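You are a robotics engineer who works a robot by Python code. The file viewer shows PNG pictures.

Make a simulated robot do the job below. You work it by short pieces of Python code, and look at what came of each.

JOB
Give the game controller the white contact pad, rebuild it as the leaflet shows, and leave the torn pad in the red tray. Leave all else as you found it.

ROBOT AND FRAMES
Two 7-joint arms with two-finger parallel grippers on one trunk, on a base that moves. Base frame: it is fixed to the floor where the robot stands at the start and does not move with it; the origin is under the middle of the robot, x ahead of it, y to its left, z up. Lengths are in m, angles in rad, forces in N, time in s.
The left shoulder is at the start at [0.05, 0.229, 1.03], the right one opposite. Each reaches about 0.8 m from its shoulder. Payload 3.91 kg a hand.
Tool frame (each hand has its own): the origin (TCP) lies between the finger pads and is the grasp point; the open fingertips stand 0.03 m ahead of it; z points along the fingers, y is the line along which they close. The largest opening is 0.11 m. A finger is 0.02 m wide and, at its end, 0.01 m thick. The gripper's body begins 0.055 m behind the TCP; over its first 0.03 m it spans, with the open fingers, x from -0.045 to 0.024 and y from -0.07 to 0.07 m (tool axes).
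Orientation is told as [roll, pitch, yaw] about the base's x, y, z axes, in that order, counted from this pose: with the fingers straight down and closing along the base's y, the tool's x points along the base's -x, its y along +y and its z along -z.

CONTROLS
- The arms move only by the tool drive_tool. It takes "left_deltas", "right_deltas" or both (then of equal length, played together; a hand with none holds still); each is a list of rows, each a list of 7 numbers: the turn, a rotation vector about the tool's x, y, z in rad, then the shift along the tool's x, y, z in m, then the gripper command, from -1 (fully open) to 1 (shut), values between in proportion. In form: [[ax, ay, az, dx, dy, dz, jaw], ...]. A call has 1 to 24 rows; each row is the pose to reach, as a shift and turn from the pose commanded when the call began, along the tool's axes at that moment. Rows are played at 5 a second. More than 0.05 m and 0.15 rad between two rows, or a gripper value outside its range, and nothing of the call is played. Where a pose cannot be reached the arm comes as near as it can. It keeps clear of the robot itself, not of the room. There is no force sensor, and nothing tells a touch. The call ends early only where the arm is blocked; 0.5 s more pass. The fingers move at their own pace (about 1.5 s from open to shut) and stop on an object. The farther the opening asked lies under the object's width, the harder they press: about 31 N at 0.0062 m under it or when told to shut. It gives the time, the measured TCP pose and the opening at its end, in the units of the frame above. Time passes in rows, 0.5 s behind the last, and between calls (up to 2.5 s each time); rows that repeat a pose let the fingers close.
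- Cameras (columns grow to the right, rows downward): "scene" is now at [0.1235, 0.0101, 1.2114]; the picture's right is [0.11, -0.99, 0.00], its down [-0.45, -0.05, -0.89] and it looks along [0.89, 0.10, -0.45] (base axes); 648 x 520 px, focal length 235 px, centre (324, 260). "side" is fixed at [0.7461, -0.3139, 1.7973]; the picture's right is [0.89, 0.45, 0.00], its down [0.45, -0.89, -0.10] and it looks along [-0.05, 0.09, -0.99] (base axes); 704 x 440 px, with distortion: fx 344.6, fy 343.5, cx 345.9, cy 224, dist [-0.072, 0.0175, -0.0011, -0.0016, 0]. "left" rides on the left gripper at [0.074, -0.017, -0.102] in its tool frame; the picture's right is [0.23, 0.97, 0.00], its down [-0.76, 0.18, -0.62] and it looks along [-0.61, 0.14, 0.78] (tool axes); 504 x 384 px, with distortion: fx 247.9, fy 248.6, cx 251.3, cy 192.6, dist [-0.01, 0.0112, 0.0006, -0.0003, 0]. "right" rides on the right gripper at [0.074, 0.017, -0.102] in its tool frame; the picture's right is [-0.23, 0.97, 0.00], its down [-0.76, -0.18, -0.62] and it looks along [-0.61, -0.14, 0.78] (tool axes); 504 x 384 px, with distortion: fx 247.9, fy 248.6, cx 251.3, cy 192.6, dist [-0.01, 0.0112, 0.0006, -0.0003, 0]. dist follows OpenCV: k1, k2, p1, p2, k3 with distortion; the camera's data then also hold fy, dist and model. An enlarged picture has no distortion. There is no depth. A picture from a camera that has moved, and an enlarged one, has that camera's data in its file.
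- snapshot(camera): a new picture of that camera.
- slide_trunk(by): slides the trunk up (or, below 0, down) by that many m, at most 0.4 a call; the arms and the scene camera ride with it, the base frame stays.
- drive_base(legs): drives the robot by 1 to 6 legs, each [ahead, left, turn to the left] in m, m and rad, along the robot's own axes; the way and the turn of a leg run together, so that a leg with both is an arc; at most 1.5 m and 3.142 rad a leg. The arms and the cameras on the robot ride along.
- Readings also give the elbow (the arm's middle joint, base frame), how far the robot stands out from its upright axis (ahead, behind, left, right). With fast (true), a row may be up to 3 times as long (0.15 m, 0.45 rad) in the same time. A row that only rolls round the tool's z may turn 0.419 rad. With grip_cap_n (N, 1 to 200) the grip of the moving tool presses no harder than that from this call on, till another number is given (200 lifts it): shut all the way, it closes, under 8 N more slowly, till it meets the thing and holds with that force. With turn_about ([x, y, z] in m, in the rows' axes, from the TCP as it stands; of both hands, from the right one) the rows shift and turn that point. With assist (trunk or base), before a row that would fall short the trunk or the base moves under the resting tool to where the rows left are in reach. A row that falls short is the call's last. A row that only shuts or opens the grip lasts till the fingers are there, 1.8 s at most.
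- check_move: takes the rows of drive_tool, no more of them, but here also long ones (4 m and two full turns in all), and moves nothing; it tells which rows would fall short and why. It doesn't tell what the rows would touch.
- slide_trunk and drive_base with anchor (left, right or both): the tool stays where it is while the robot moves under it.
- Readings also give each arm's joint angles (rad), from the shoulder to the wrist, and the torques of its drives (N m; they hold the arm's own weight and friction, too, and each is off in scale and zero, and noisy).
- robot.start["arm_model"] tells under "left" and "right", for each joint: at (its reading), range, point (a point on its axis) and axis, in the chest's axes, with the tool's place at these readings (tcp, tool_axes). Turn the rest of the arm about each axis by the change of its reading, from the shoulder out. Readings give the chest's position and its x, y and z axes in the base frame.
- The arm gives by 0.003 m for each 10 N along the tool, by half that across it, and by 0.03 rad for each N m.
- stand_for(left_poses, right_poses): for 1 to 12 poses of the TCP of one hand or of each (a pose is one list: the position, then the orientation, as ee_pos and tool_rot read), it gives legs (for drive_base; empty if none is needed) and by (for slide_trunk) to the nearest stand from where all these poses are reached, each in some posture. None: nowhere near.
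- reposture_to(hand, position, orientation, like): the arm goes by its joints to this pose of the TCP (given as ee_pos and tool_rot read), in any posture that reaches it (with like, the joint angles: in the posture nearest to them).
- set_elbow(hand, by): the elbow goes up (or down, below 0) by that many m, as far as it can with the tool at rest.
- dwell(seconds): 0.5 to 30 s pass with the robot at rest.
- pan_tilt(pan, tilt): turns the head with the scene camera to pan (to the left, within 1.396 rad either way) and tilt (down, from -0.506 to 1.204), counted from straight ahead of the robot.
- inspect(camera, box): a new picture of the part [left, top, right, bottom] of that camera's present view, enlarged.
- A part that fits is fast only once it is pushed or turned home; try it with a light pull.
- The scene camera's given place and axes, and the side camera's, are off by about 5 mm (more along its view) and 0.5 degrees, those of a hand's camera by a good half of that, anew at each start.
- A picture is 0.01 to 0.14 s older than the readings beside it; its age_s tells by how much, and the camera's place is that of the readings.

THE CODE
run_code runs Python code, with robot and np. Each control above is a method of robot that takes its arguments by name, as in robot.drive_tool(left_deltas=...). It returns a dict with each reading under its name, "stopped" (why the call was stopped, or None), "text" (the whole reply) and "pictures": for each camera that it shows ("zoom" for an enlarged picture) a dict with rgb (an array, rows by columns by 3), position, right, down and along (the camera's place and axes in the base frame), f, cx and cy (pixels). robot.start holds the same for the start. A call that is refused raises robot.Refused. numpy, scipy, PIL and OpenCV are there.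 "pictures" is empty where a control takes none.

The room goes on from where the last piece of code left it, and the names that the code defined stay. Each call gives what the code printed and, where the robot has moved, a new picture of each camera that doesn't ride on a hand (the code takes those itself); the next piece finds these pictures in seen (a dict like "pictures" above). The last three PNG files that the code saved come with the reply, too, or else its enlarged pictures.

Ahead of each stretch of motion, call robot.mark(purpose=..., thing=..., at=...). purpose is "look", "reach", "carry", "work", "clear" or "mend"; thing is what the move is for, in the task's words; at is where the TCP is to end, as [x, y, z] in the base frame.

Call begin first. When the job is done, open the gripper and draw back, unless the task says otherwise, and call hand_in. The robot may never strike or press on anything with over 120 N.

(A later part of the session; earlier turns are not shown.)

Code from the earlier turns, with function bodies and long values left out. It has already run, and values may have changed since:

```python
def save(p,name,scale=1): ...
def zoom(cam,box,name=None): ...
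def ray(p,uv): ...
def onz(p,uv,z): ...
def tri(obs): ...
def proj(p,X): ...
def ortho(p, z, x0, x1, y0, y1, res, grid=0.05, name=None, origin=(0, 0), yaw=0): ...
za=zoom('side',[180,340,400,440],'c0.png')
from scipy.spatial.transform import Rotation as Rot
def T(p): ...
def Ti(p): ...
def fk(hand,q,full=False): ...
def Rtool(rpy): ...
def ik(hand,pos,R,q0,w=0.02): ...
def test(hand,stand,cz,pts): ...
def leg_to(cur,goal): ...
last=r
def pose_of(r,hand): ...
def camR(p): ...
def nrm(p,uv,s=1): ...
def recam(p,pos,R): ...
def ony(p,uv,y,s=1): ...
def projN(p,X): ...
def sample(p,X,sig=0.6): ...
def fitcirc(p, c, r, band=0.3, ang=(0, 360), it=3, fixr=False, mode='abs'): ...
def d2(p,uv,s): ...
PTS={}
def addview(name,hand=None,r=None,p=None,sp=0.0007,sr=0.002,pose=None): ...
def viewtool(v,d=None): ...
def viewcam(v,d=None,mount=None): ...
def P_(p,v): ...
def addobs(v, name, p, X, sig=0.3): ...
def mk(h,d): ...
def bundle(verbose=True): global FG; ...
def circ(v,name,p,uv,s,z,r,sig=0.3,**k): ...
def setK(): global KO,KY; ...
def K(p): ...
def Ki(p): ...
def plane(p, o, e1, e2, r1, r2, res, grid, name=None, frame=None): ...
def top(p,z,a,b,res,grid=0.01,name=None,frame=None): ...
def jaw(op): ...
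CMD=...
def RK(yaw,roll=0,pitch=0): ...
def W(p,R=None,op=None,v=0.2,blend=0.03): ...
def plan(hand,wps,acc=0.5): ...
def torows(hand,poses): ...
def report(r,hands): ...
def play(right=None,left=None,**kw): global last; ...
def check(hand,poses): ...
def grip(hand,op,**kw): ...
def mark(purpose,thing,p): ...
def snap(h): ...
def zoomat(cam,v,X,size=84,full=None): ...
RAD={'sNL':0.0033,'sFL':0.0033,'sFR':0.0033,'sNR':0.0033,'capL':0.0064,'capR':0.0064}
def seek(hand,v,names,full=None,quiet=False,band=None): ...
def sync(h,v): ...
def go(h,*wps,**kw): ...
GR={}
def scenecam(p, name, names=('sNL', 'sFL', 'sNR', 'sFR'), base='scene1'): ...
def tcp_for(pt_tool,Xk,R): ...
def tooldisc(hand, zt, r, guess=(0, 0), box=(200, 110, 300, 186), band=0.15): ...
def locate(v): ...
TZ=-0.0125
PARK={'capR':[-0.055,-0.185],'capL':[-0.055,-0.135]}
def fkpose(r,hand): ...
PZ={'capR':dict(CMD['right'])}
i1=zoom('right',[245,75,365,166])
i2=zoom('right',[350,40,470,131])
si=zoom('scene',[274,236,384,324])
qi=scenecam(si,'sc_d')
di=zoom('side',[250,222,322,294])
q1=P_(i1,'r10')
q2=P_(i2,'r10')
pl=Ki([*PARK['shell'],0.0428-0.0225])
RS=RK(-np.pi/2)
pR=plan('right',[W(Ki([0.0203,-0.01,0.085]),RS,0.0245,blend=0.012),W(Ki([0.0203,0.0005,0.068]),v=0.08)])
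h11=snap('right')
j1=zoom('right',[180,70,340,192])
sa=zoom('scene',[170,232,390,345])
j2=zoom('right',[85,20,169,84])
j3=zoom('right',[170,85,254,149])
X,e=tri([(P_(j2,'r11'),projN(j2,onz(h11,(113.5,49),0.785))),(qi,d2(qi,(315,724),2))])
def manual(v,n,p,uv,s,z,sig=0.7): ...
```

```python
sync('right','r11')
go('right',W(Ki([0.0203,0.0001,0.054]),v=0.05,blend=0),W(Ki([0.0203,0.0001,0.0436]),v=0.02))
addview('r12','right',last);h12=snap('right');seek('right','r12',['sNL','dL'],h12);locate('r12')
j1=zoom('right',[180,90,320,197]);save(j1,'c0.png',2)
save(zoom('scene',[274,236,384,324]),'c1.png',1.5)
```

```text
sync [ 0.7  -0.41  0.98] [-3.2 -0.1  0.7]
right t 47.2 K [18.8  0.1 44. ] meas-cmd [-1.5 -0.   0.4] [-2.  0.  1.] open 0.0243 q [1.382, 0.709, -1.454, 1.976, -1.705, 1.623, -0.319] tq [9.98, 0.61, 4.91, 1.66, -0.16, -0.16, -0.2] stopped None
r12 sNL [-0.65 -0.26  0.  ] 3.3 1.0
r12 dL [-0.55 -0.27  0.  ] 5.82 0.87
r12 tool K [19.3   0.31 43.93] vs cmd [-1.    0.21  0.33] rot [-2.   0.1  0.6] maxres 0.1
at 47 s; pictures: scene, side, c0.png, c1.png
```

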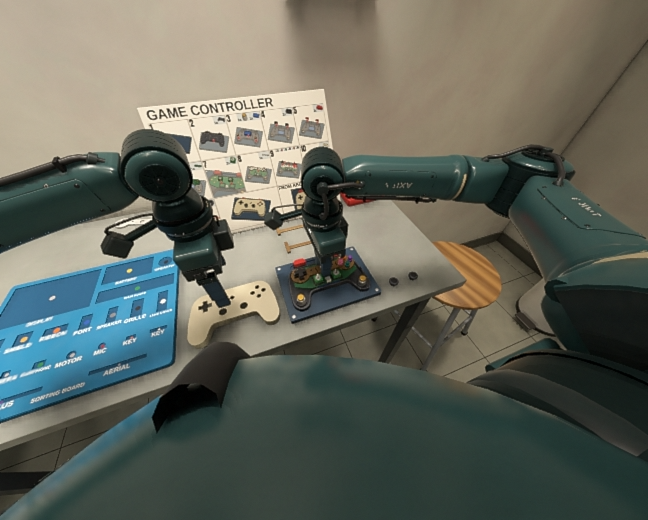

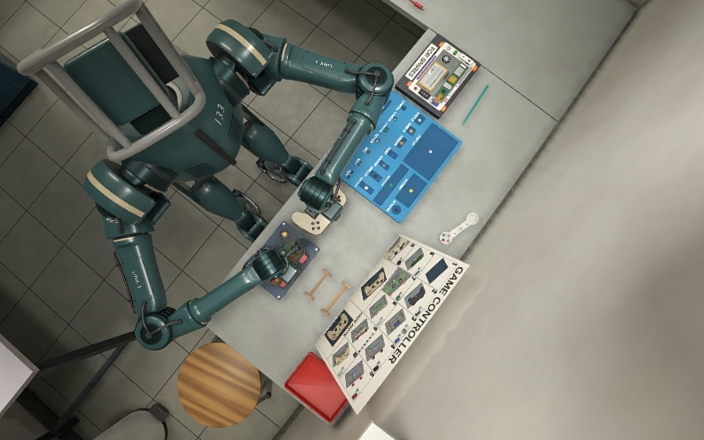

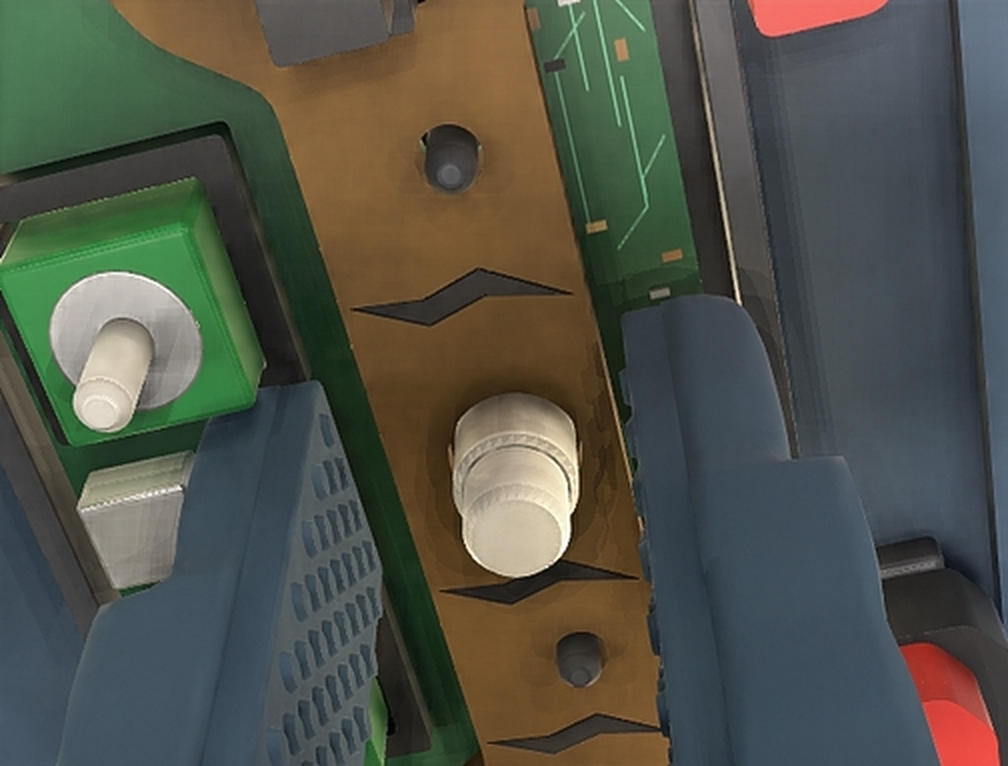

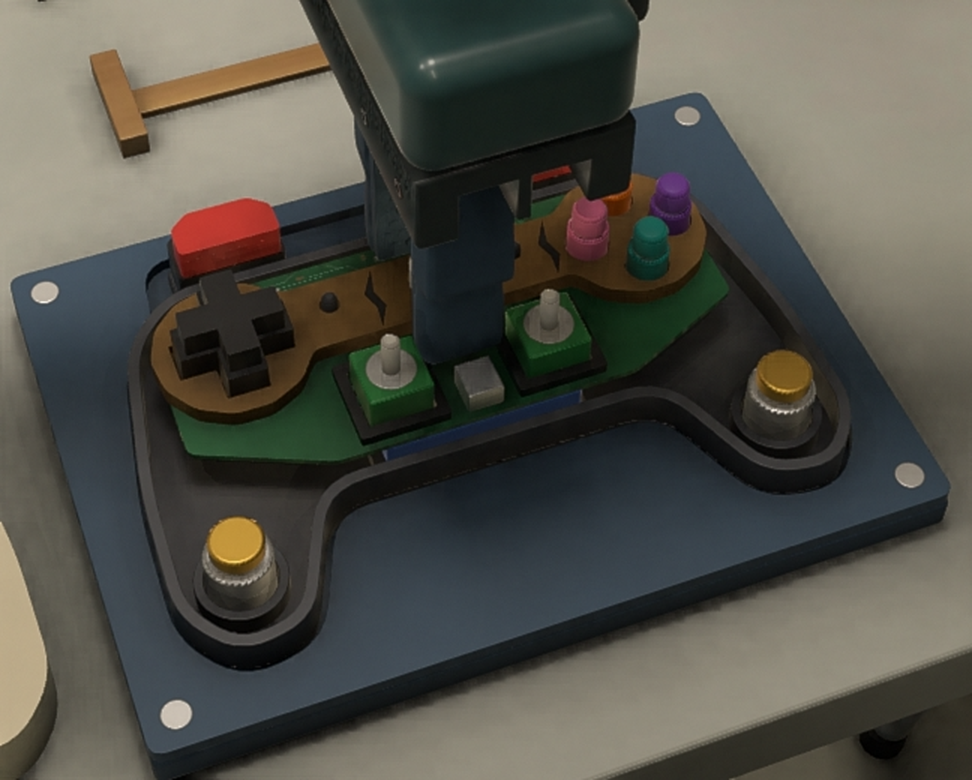

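```python
p=CMD['right']['p']+Ki([0.0007,0,-0.0006])-KO
play(right=[(p,RS,0.0245),(p,RS,0.0)]+[(p,RS,0.0)]*3,grip_cap_n=18)
addview('r13','right',last);h13=snap('right');seek('right','r13',['sNL','dL'],h13);locate('r13')
j0=zoom('right',[180,90,320,197])
GR['oldpad']=dict(cmd=dict(CMD['right']),view='r13')
mark('carry','torn pad with its keys',Ki([0.03,-0.185,0.0203]))
go('right',W(p+[0,0,0.006],v=0.012))
j1=zoom('right',[180,90,320,197]);save(j0,'c0.png',2);save(j1,'c1.png',2)
save(zoom('scene',[274,236,384,324]),'c2.png',1.5)
```

```text
right t 48.9 K [19.2 -0.1 44. ] meas-cmd [-1.8 -0.2  1. ] [-2.  0.  1.] open 0.0189 q [1.382, 0.71, -1.452, 1.974, -1.705, 1.621, -0.323] tq [9.73, 0.72, 4.43, 1.18, -0.17, -0.17, -0.16] stopped None
r13 sNL [-0.51 -0.18  0.  ] 3.29 1.0
r13 dL [-0.27 -0.29  0.  ] 5.82 0.91
r13 tool K [19.39  0.02 43.73] vs cmd [-1.61 -0.08  0.73] rot [-2.5 -0.2  0.3] maxres 0.1
right t 49.8 K [20.6  0.3 48.2] meas-cmd [-0.4  0.2 -0.8] [-2.  0.  1.] open 0.0189 q [1.391, 0.71, -1.447, 1.976, -1.695, 1.63, -0.321] tq [11.02, 0.03, 5.55, 0.86, -0.05, -0.09, -0.19] stopped None
at 50 s; pictures: scene, side, c0.png, c1.png, c2.png
```

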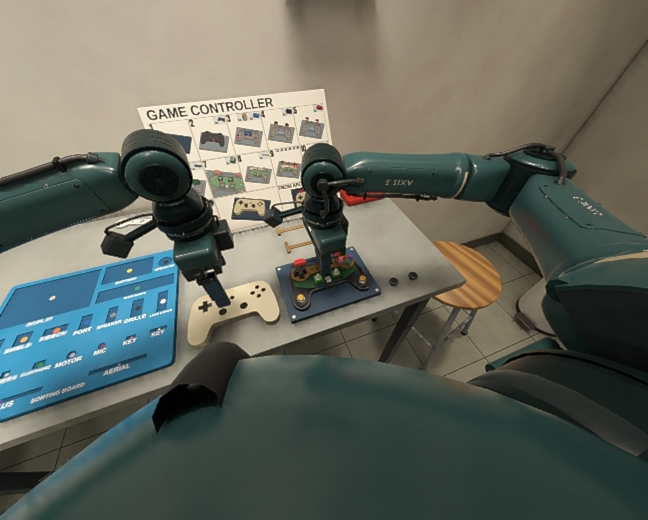

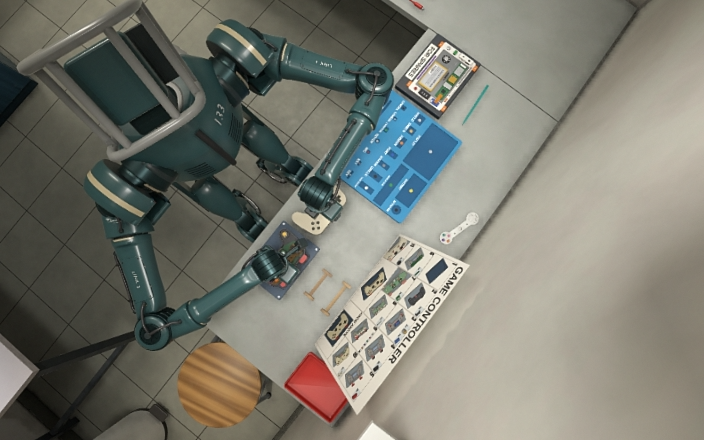

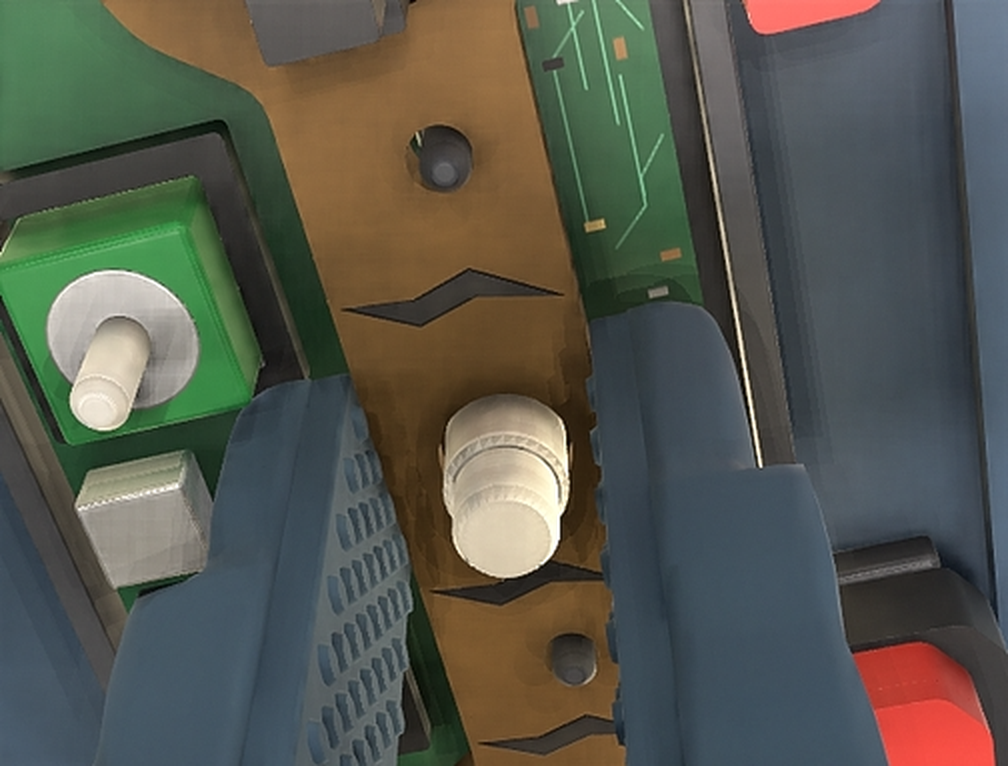

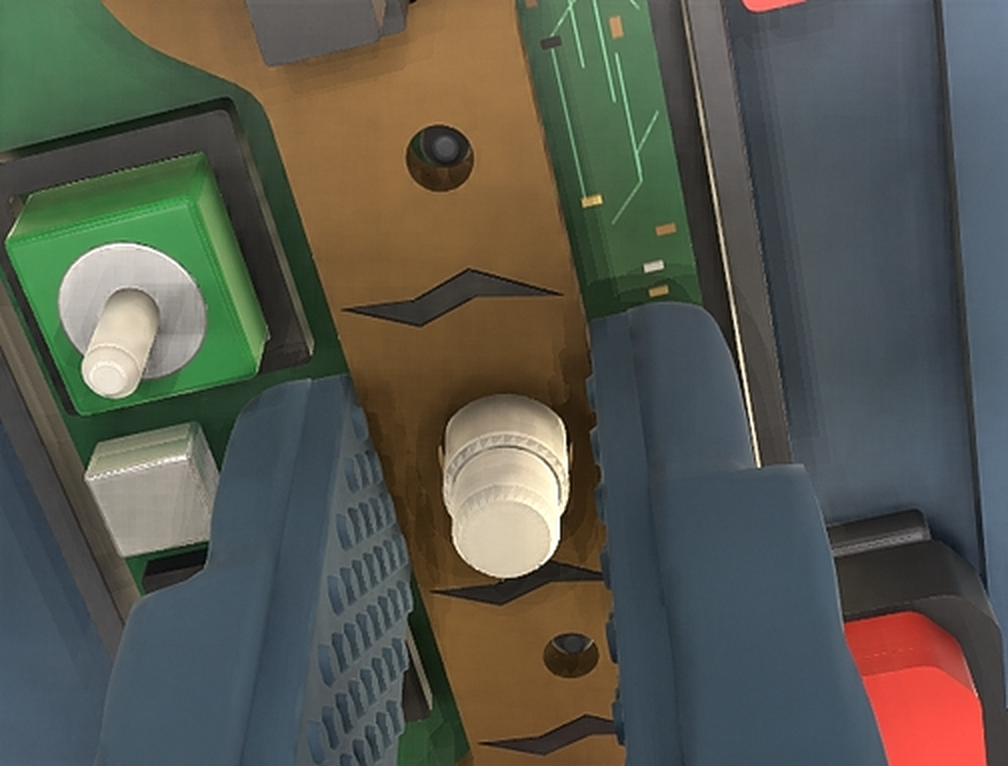

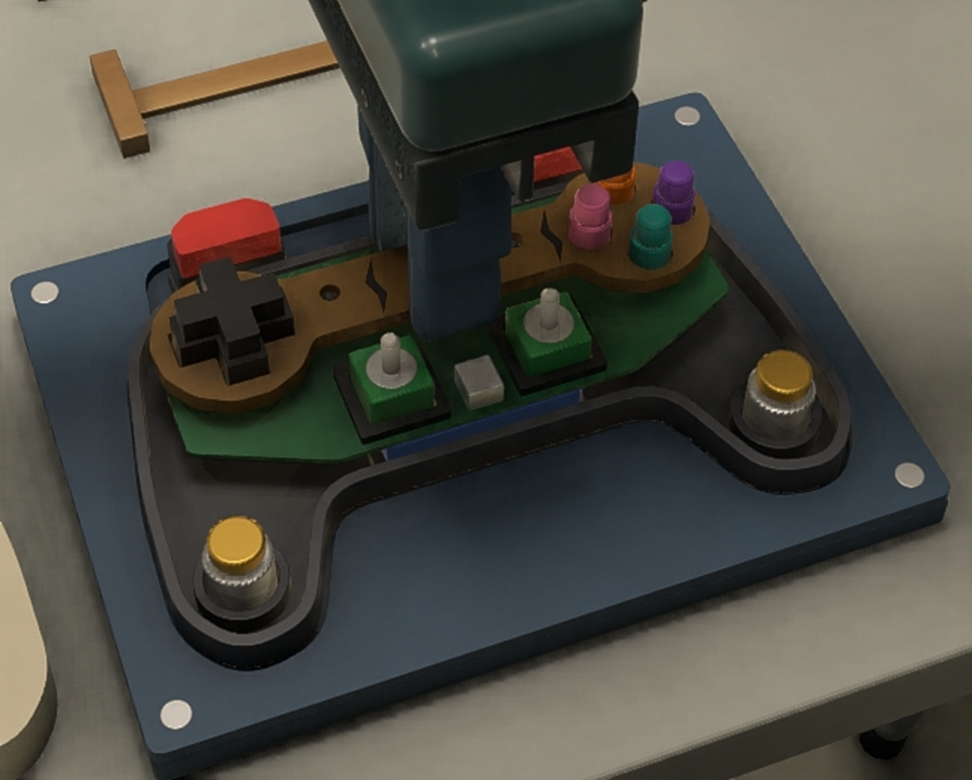

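```python
PARK['pad']=[0.03,-0.185];c=K(CMD['right']['p'])
pp=Ki([*PARK['pad'],0.0196])
pR=plan('right',[W(Ki([c[0],c[1],0.075]),v=0.05,blend=0.012),W(Ki([*PARK['pad'],0.072]),v=0.12,blend=0.022),W(pp+[0,0,0.006],v=0.07,blend=0),W(pp,v=0.015)],acc=0.25);print(len(pR))
play(right=pR)
addview('r14','right',last);h14=snap('right');save(h14,'c0.png',2)
j1=zoom('right',[180,90,320,197]);save(j1,'c1.png',2)
sa=zoom('scene',[274,225,434,335]);save(sa,'c2.png',1.8)
```

```text
17
right t 53.5 K [  28.8 -184.5   20. ] meas-cmd [-1.2  0.5  0.4] [0. 0. 1.] open 0.0189 q [1.278, 1.182, -1.401, 1.923, -1.71, 1.513, -0.838] tq [7.64, 1.35, 5.0, 1.01, 0.01, -0.32, -0.21] stopped None
at 53 s; pictures: scene, side, c0.png, c1.png, c2.png
```

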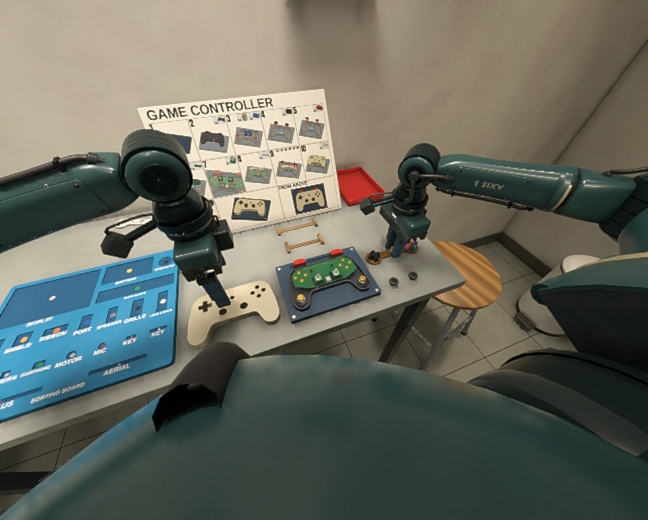

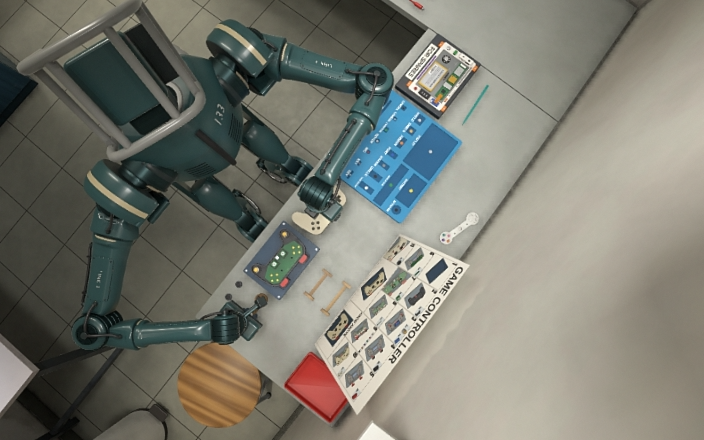

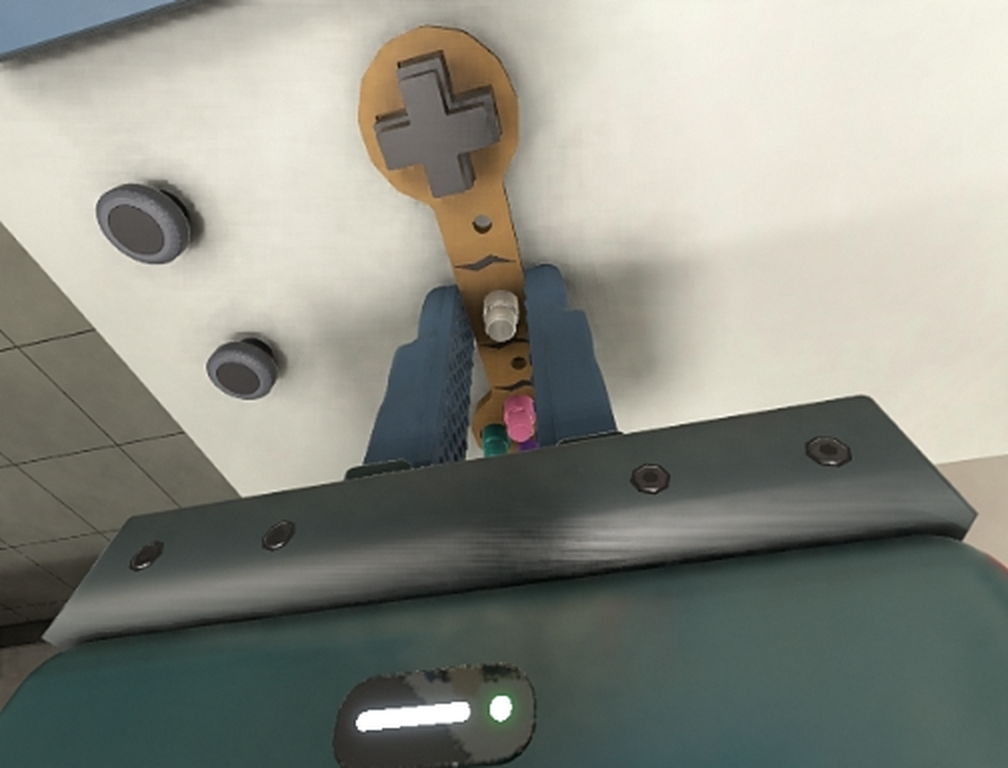

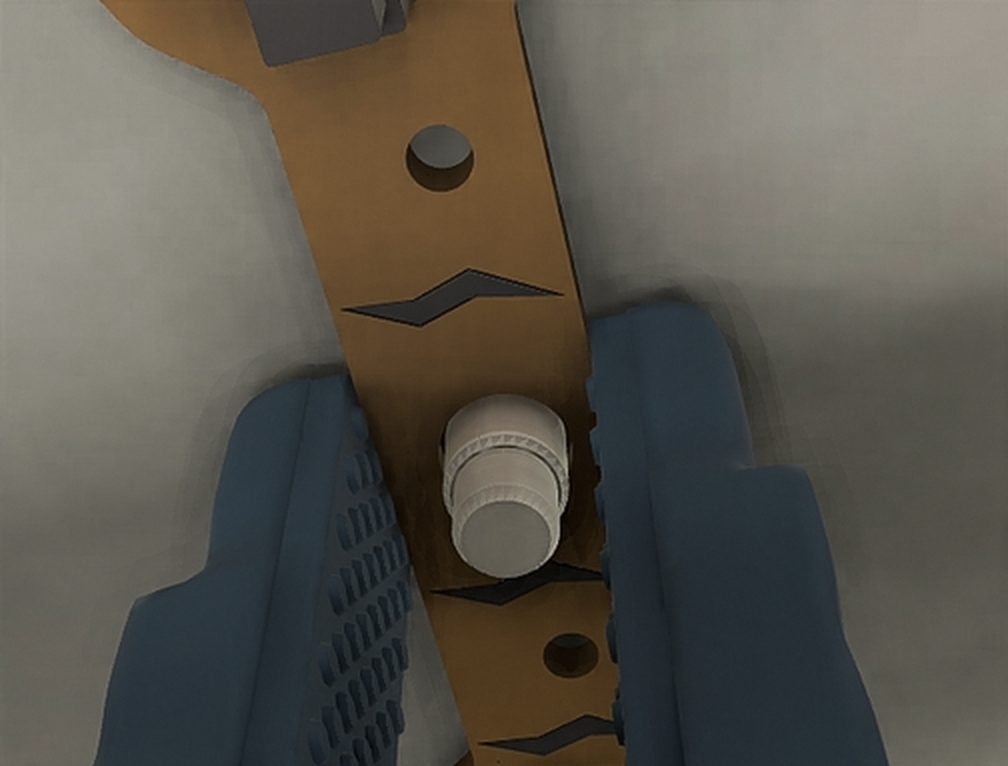

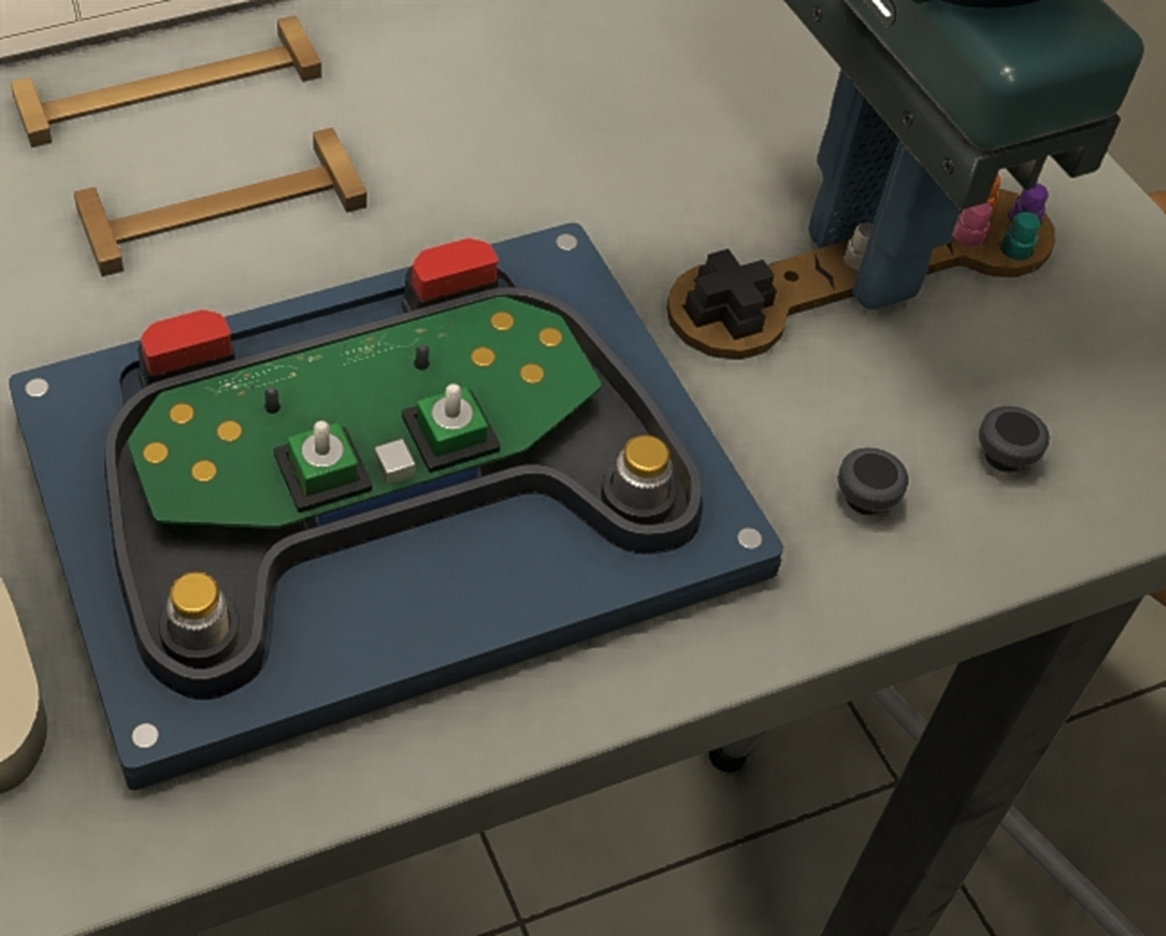

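```python
PZ['pad']=dict(CMD['right'])
mark('clear','torn pad',Ki([0.03,-0.15,0.095]))
grip('right',0.027)
c=K(CMD['right']['p'])
go('right',W(Ki([c[0],c[1],0.055]),v=0.08,blend=0.005),W(Ki([0.03,-0.165,0.10])))
zp=zoom('side',[425,200,495,255]);qp=P_(zp,'side')
for uv in [(404,195.5),(305.5,267)]: print(K(fitcirc(qp,onz(qp,uv,KO[2]-0.0077),0.0027)[0])*1000)
print('base',K([*last['robot x, y, heading'][:2],0]))
save(zoom('side',[130,60,330,260]),'c0.png',1.6)
hl=snap('left');save(hl,'c1.png',2)
hr=snap('right');save(hr,'c2.png',2)
```

```text
right t 54.0 K [  28.9 -184.4   19.8] meas-cmd [-1.1  0.6  0.2] [0. 0. 1.] open 0.0266 q [1.278, 1.182, -1.401, 1.925, -1.71, 1.513, -0.838] tq [8.12, 2.13, 5.07, 1.52, -0.14, -0.15, -0.22] stopped None
right t 55.5 K [  28.2 -165.7   99.6] meas-cmd [-1.8 -0.7 -0.4] [-2.  0.  1.] open 0.0266 q [1.438, 1.143, -1.335, 1.951, -1.58, 1.7, -0.773] tq [8.46, 0.77, 5.13, 1.34, -0.07, -0.13, -0.19] stopped None
[378.1719 431.6654  -7.7   ]
[364.3722 386.0258  -7.7   ]
base [-0.3858  0.1382 -0.7636]
at 55 s; pictures: scene, side, c0.png, c1.png, c2.png
```

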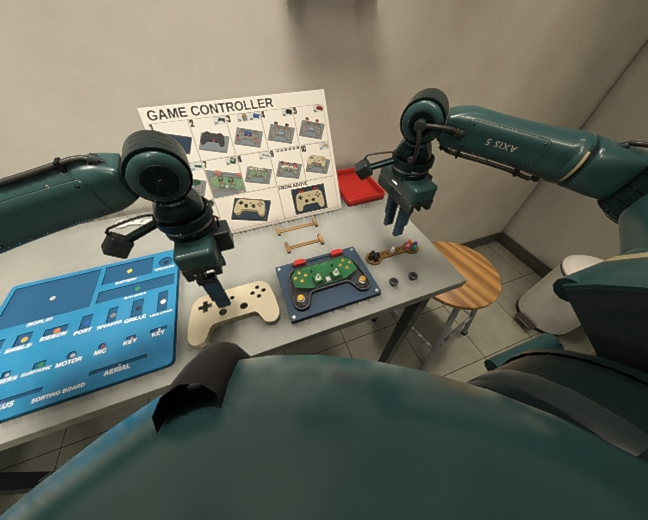

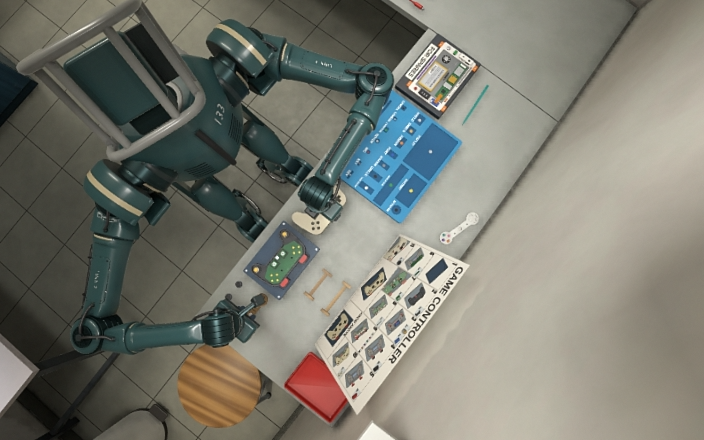

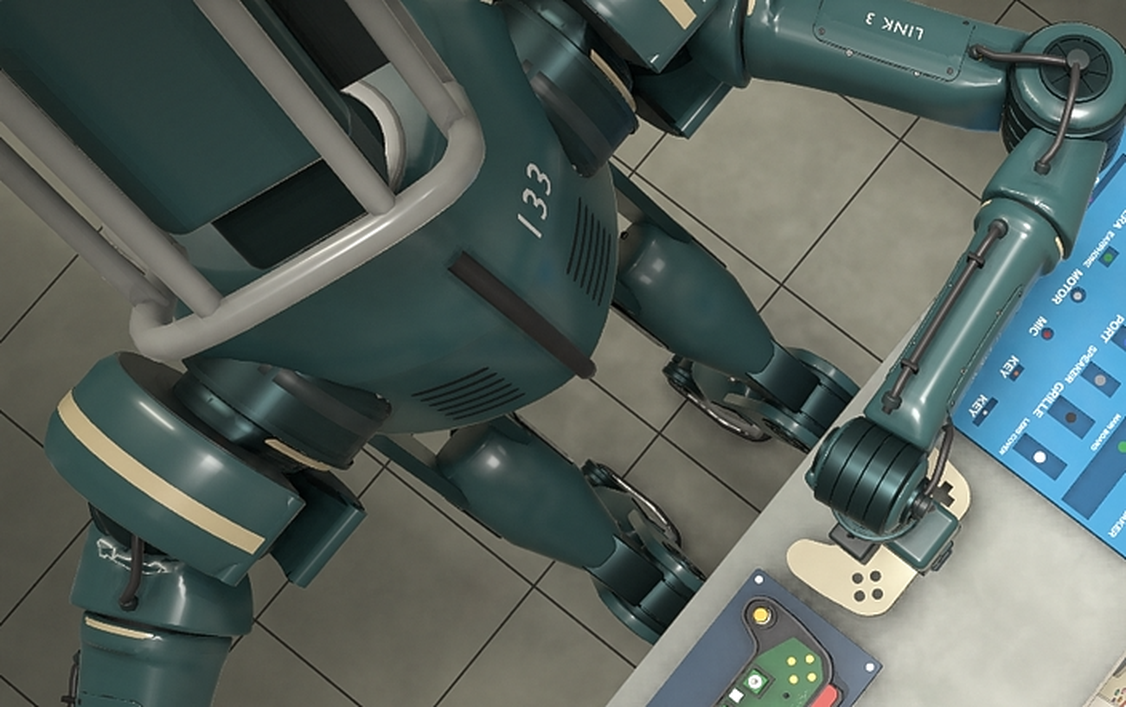

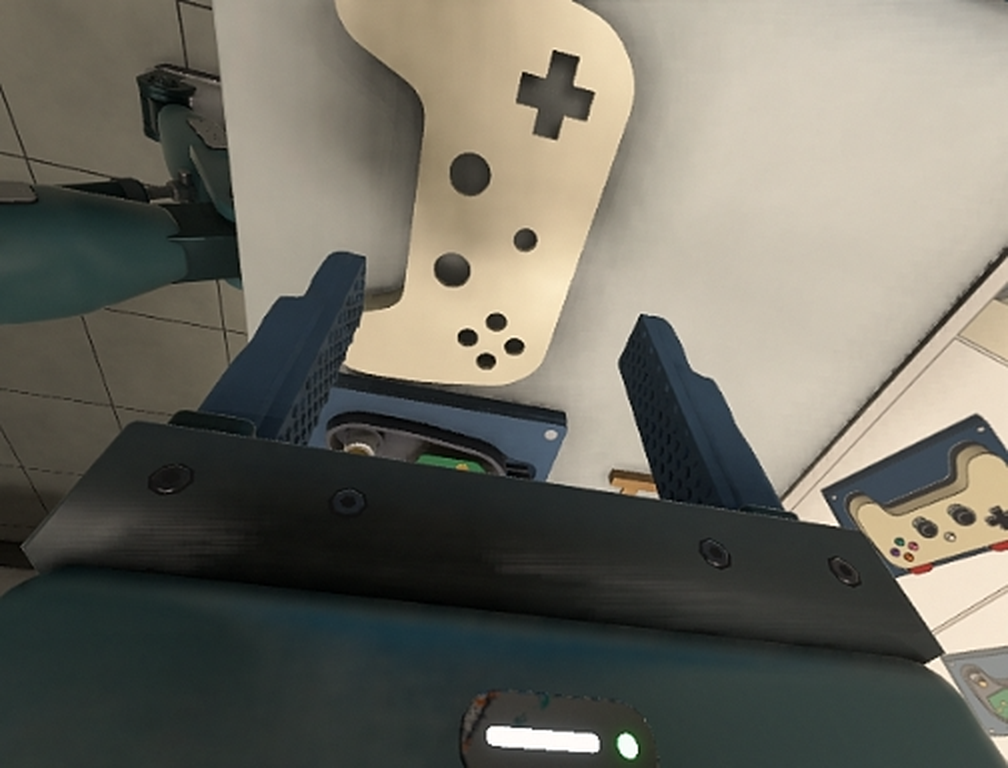

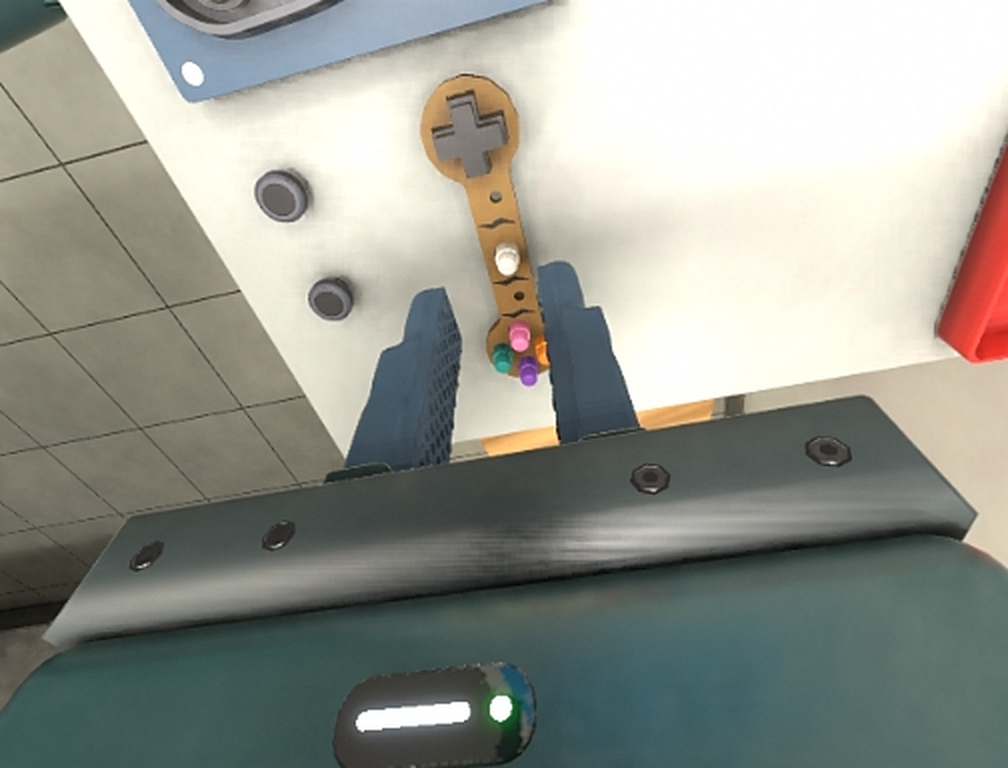

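```python
zw=zoom('side',[240,385,328,440],'c0.png');qw=P_(zw,'side')
zw2=zoom('scene',[430,190,560,290]);save(zw2,'c1.png',1.5)
zw3=zoom('side',[560,0,660,63],'c2.png')
print('table back',K(onz(qp,(372,440),KO[2]+TZ))*1000,K(onz(qp,(700,5),KO[2]+TZ))*1000)
qa_=P_(za,'side');print('skirt floor',K(onz(qa_,(388,260),0))*1000,K(onz(qa_,(252,440),0))*1000,'corner',K(onz(qa_,(489,337),0.75))*1000)
```

```text
table back [424.7946 349.1547 -12.5   ] [426.4427 564.3501 -12.5   ]
skirt floor [ 421.9491 -603.3691 -763.5945] [ 422.0415 -948.4148 -763.5945] corner [ 425.9179 -296.1444  -13.5945]
at 55 s; pictures: c0.png, c1.png, c2.png
```

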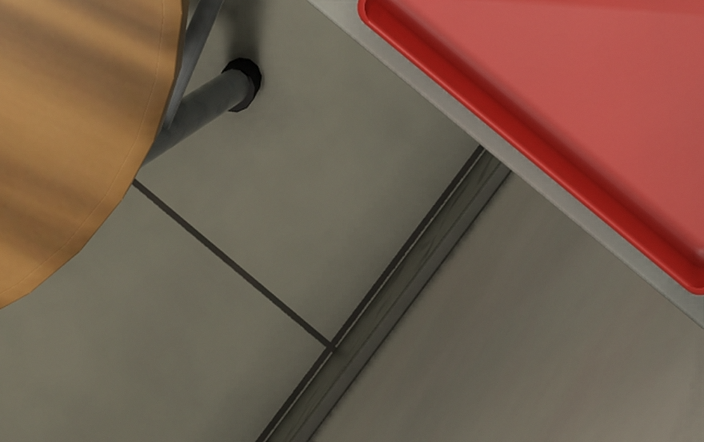

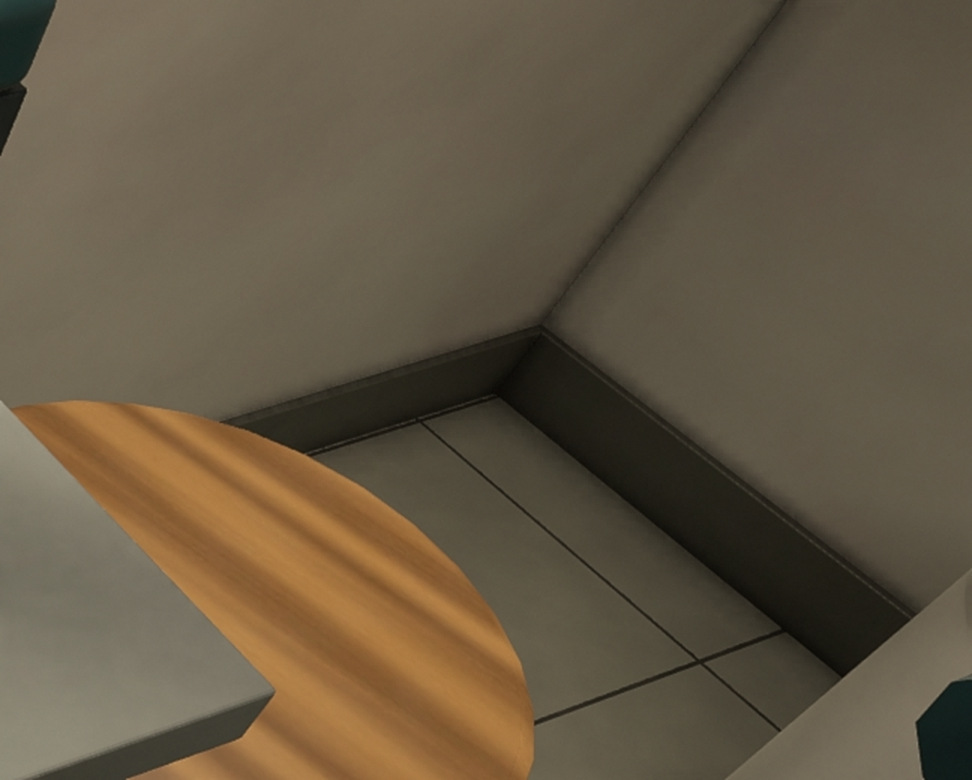

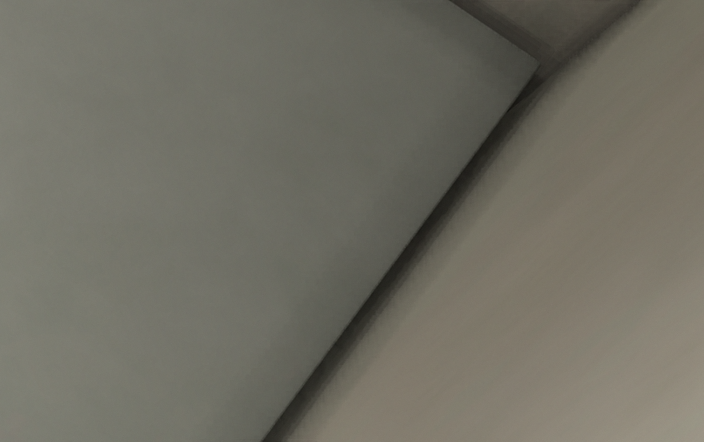

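```python
q2_=recam(zw2,*viewcam('sc_d'))
B=onz(q2_,d2(q2_,(498,399),1.5),0);o,d=ray(q2_,d2(q2_,(541,334),1.5));t=((B-o)[:2]@d[:2])/(d[:2]@d[:2]);Hs=(o+t*d)[2];print(K(B),Hs)
print('floor',K(onz(qw,(339,352),0))*1000,'top back',K(onz(qw,(511,173),Hs))*1000,K(onz(qw,(309,441),Hs))*1000)
cz=last['chest position'][2]
for fw in (0.11,0.125,0.14):
    base=np.array([-0.386+fw,0.138+0.02])
    for z in (0.018,0.07):
        q,e1,e2=ik('left',np.array([0.369-base[0],0.407-base[1],KO[2]+z-cz]),Rtool([0,0,np.radians(-106.8)]),np.array(last['left_joint angles']));print(fw,z,np.round(q,2),round(e1,4))
```

```text
[ 0.4189 -1.4667 -0.7636] 0.08038425935847315
floor [ 429.5249 -761.5431 -763.5945] top back [ 435.7639 -569.0274 -683.2102] [ 435.8033 -775.5282 -683.2102]
0.11 0.018 [ 1.46  0.3  -1.52  0.55  1.5  -1.49 -1.62] 0.0001
0.11 0.07 [ 1.54  0.32 -1.5   0.59  1.51 -1.58 -1.6 ] 0.0001
0.125 0.018 [ 1.45  0.4  -1.52  0.74  1.49 -1.49 -1.52] 0.0001
0.125 0.07 [ 1.53  0.41 -1.5   0.77  1.51 -1.58 -1.51] 0.0001
0.14 0.018 [ 1.44  0.47 -1.52  0.89  1.49 -1.49 -1.45] 0.0001
0.14 0.07 [ 1.53  0.48 -1.5   0.91  1.51 -1.59 -1.44] 0.0001
at 55 s; pictures: none, as the robot has not moved
```

```python
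def drive(legs):
    global last
    b0=np.array(last['robot x, y, heading']);r=robot.drive_base(legs=legs);last=r;b1=np.array(r['robot x, y, heading'])
    dR=Rot.from_euler('z',b1[2]-b0[2]).as_matrix()
    for h in CMD:
        CMD[h]['p']=dR@(CMD[h]['p']-[b0[0],b0[1],0])+[b1[0],b1[1],0];CMD[h]['R']=dR@CMD[h]['R']
    print('base',b1,K([b1[0],b1[1],0]),r['stopped']);report(r,['left','right']);return r
YP=np.radians(-106.8);RP=RK(YP)
h1_,h2_=np.array([0.37817,0.43167]),np.array([0.36437,0.38603]);e=(h1_-h2_)/np.linalg.norm(h1_-h2_);n_=np.array([e[1],-e[0]])
gp=(h1_+h2_)/2-0.00228*e-0.0017*n_;print(gp)
mark('reach','white contact pad',Ki([*gp,0.02]))
drive([[0.12,0.02,0.0]])
pL=plan('left',[W(Ki([0.22,0.39,0.10]),RP,0.04,blend=0.07),W(Ki([gp[0]-0.006,gp[1],0.085]),op=0.028,blend=0.02),W(Ki([gp[0]-0.003,gp[1],0.052]),v=0.08)]);print(len(pL));check('left',pL)
```

```text
[0.369  0.4072]
base [ 0.3439 -0.2009 -0.189 ] [-0.2658  0.1597 -0.7636] None
left t 56.9 K [129.  217.4  95.1] meas-cmd [-0.4 -2.5  0. ] [ 4.  1. -5.] open 0.0822 q [1.524, 0.464, -1.456, 1.897, 1.562, -1.677, -0.14] tq [13.38, -0.49, 5.98, 0.91, 0.13, -0.06, 0.09] stopped None
right t 56.9 K [ 146.3 -144.6   99.3] meas-cmd [-4.9 -2.7 -0.7] [ 0.  0. -1.] open 0.0266 q [1.438, 1.145, -1.335, 1.953, -1.58, 1.698, -0.773] tq [8.49, 1.3, 5.14, 0.58, -0.12, -0.18, -0.16] stopped None
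12
every row is in reach
at 57 s; pictures: scene, side
```

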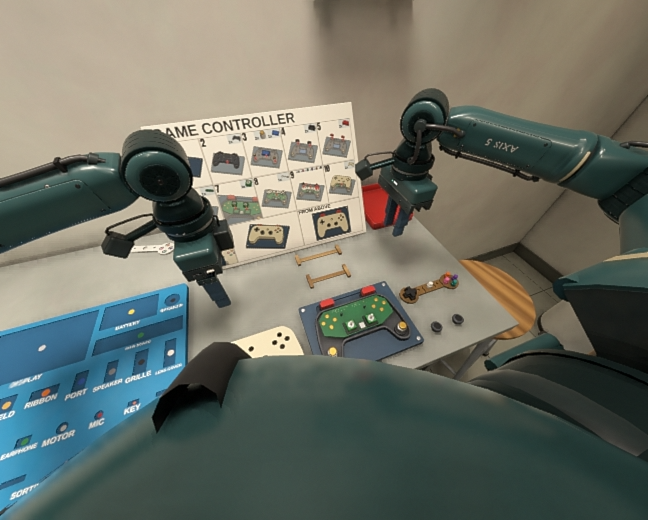

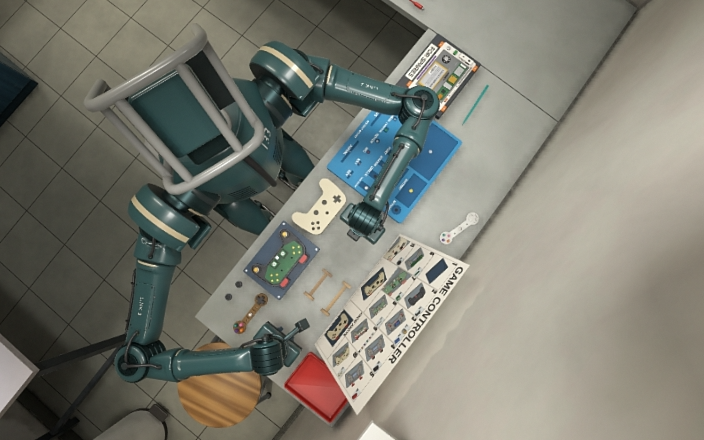

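```python
def fixbase(dth,dxy):
    b=np.array([*last['robot x, y, heading'][:2],0]);dR=Rot.from_euler('z',dth).as_matrix()
    for h in CMD:
        CMD[h]['p']=dR@(CMD[h]['p']-b)+b+(Ki([*dxy,0])-KO);CMD[h]['R']=dR@CMD[h]['R']
fixbase(-0.003,(-0.0012,-0.0004))
pL=plan('left',[W(Ki([0.22,0.39,0.10]),RP,0.04,blend=0.07),W(Ki([gp[0]-0.006,gp[1],0.085]),op=0.028,blend=0.02),W(Ki([gp[0]-0.003,gp[1],0.052]),v=0.08)])
play(left=pL)
addview('l6','left',last);hl6=snap('left');save(hl6,'c0.png',2)
w1=zoom('left',[180,50,340,172]);save(w1,'c1.png',2)
save(zoom('side',[410,170,510,260]),'c2.png',1.5)
```

```text
left t 59.9 K [367.4 407.4  53.1] meas-cmd [1.4 0.3 1.1] [ 7. -0. -1.] open 0.0273 q [1.487, 0.375, -1.438, 0.707, 1.438, -1.58, -1.538] tq [17.23, 0.8, 3.38, 1.79, 0.11, 0.02, 0.15] stopped None
at 60 s; pictures: scene, side, c0.png, c1.png, c2.png
```

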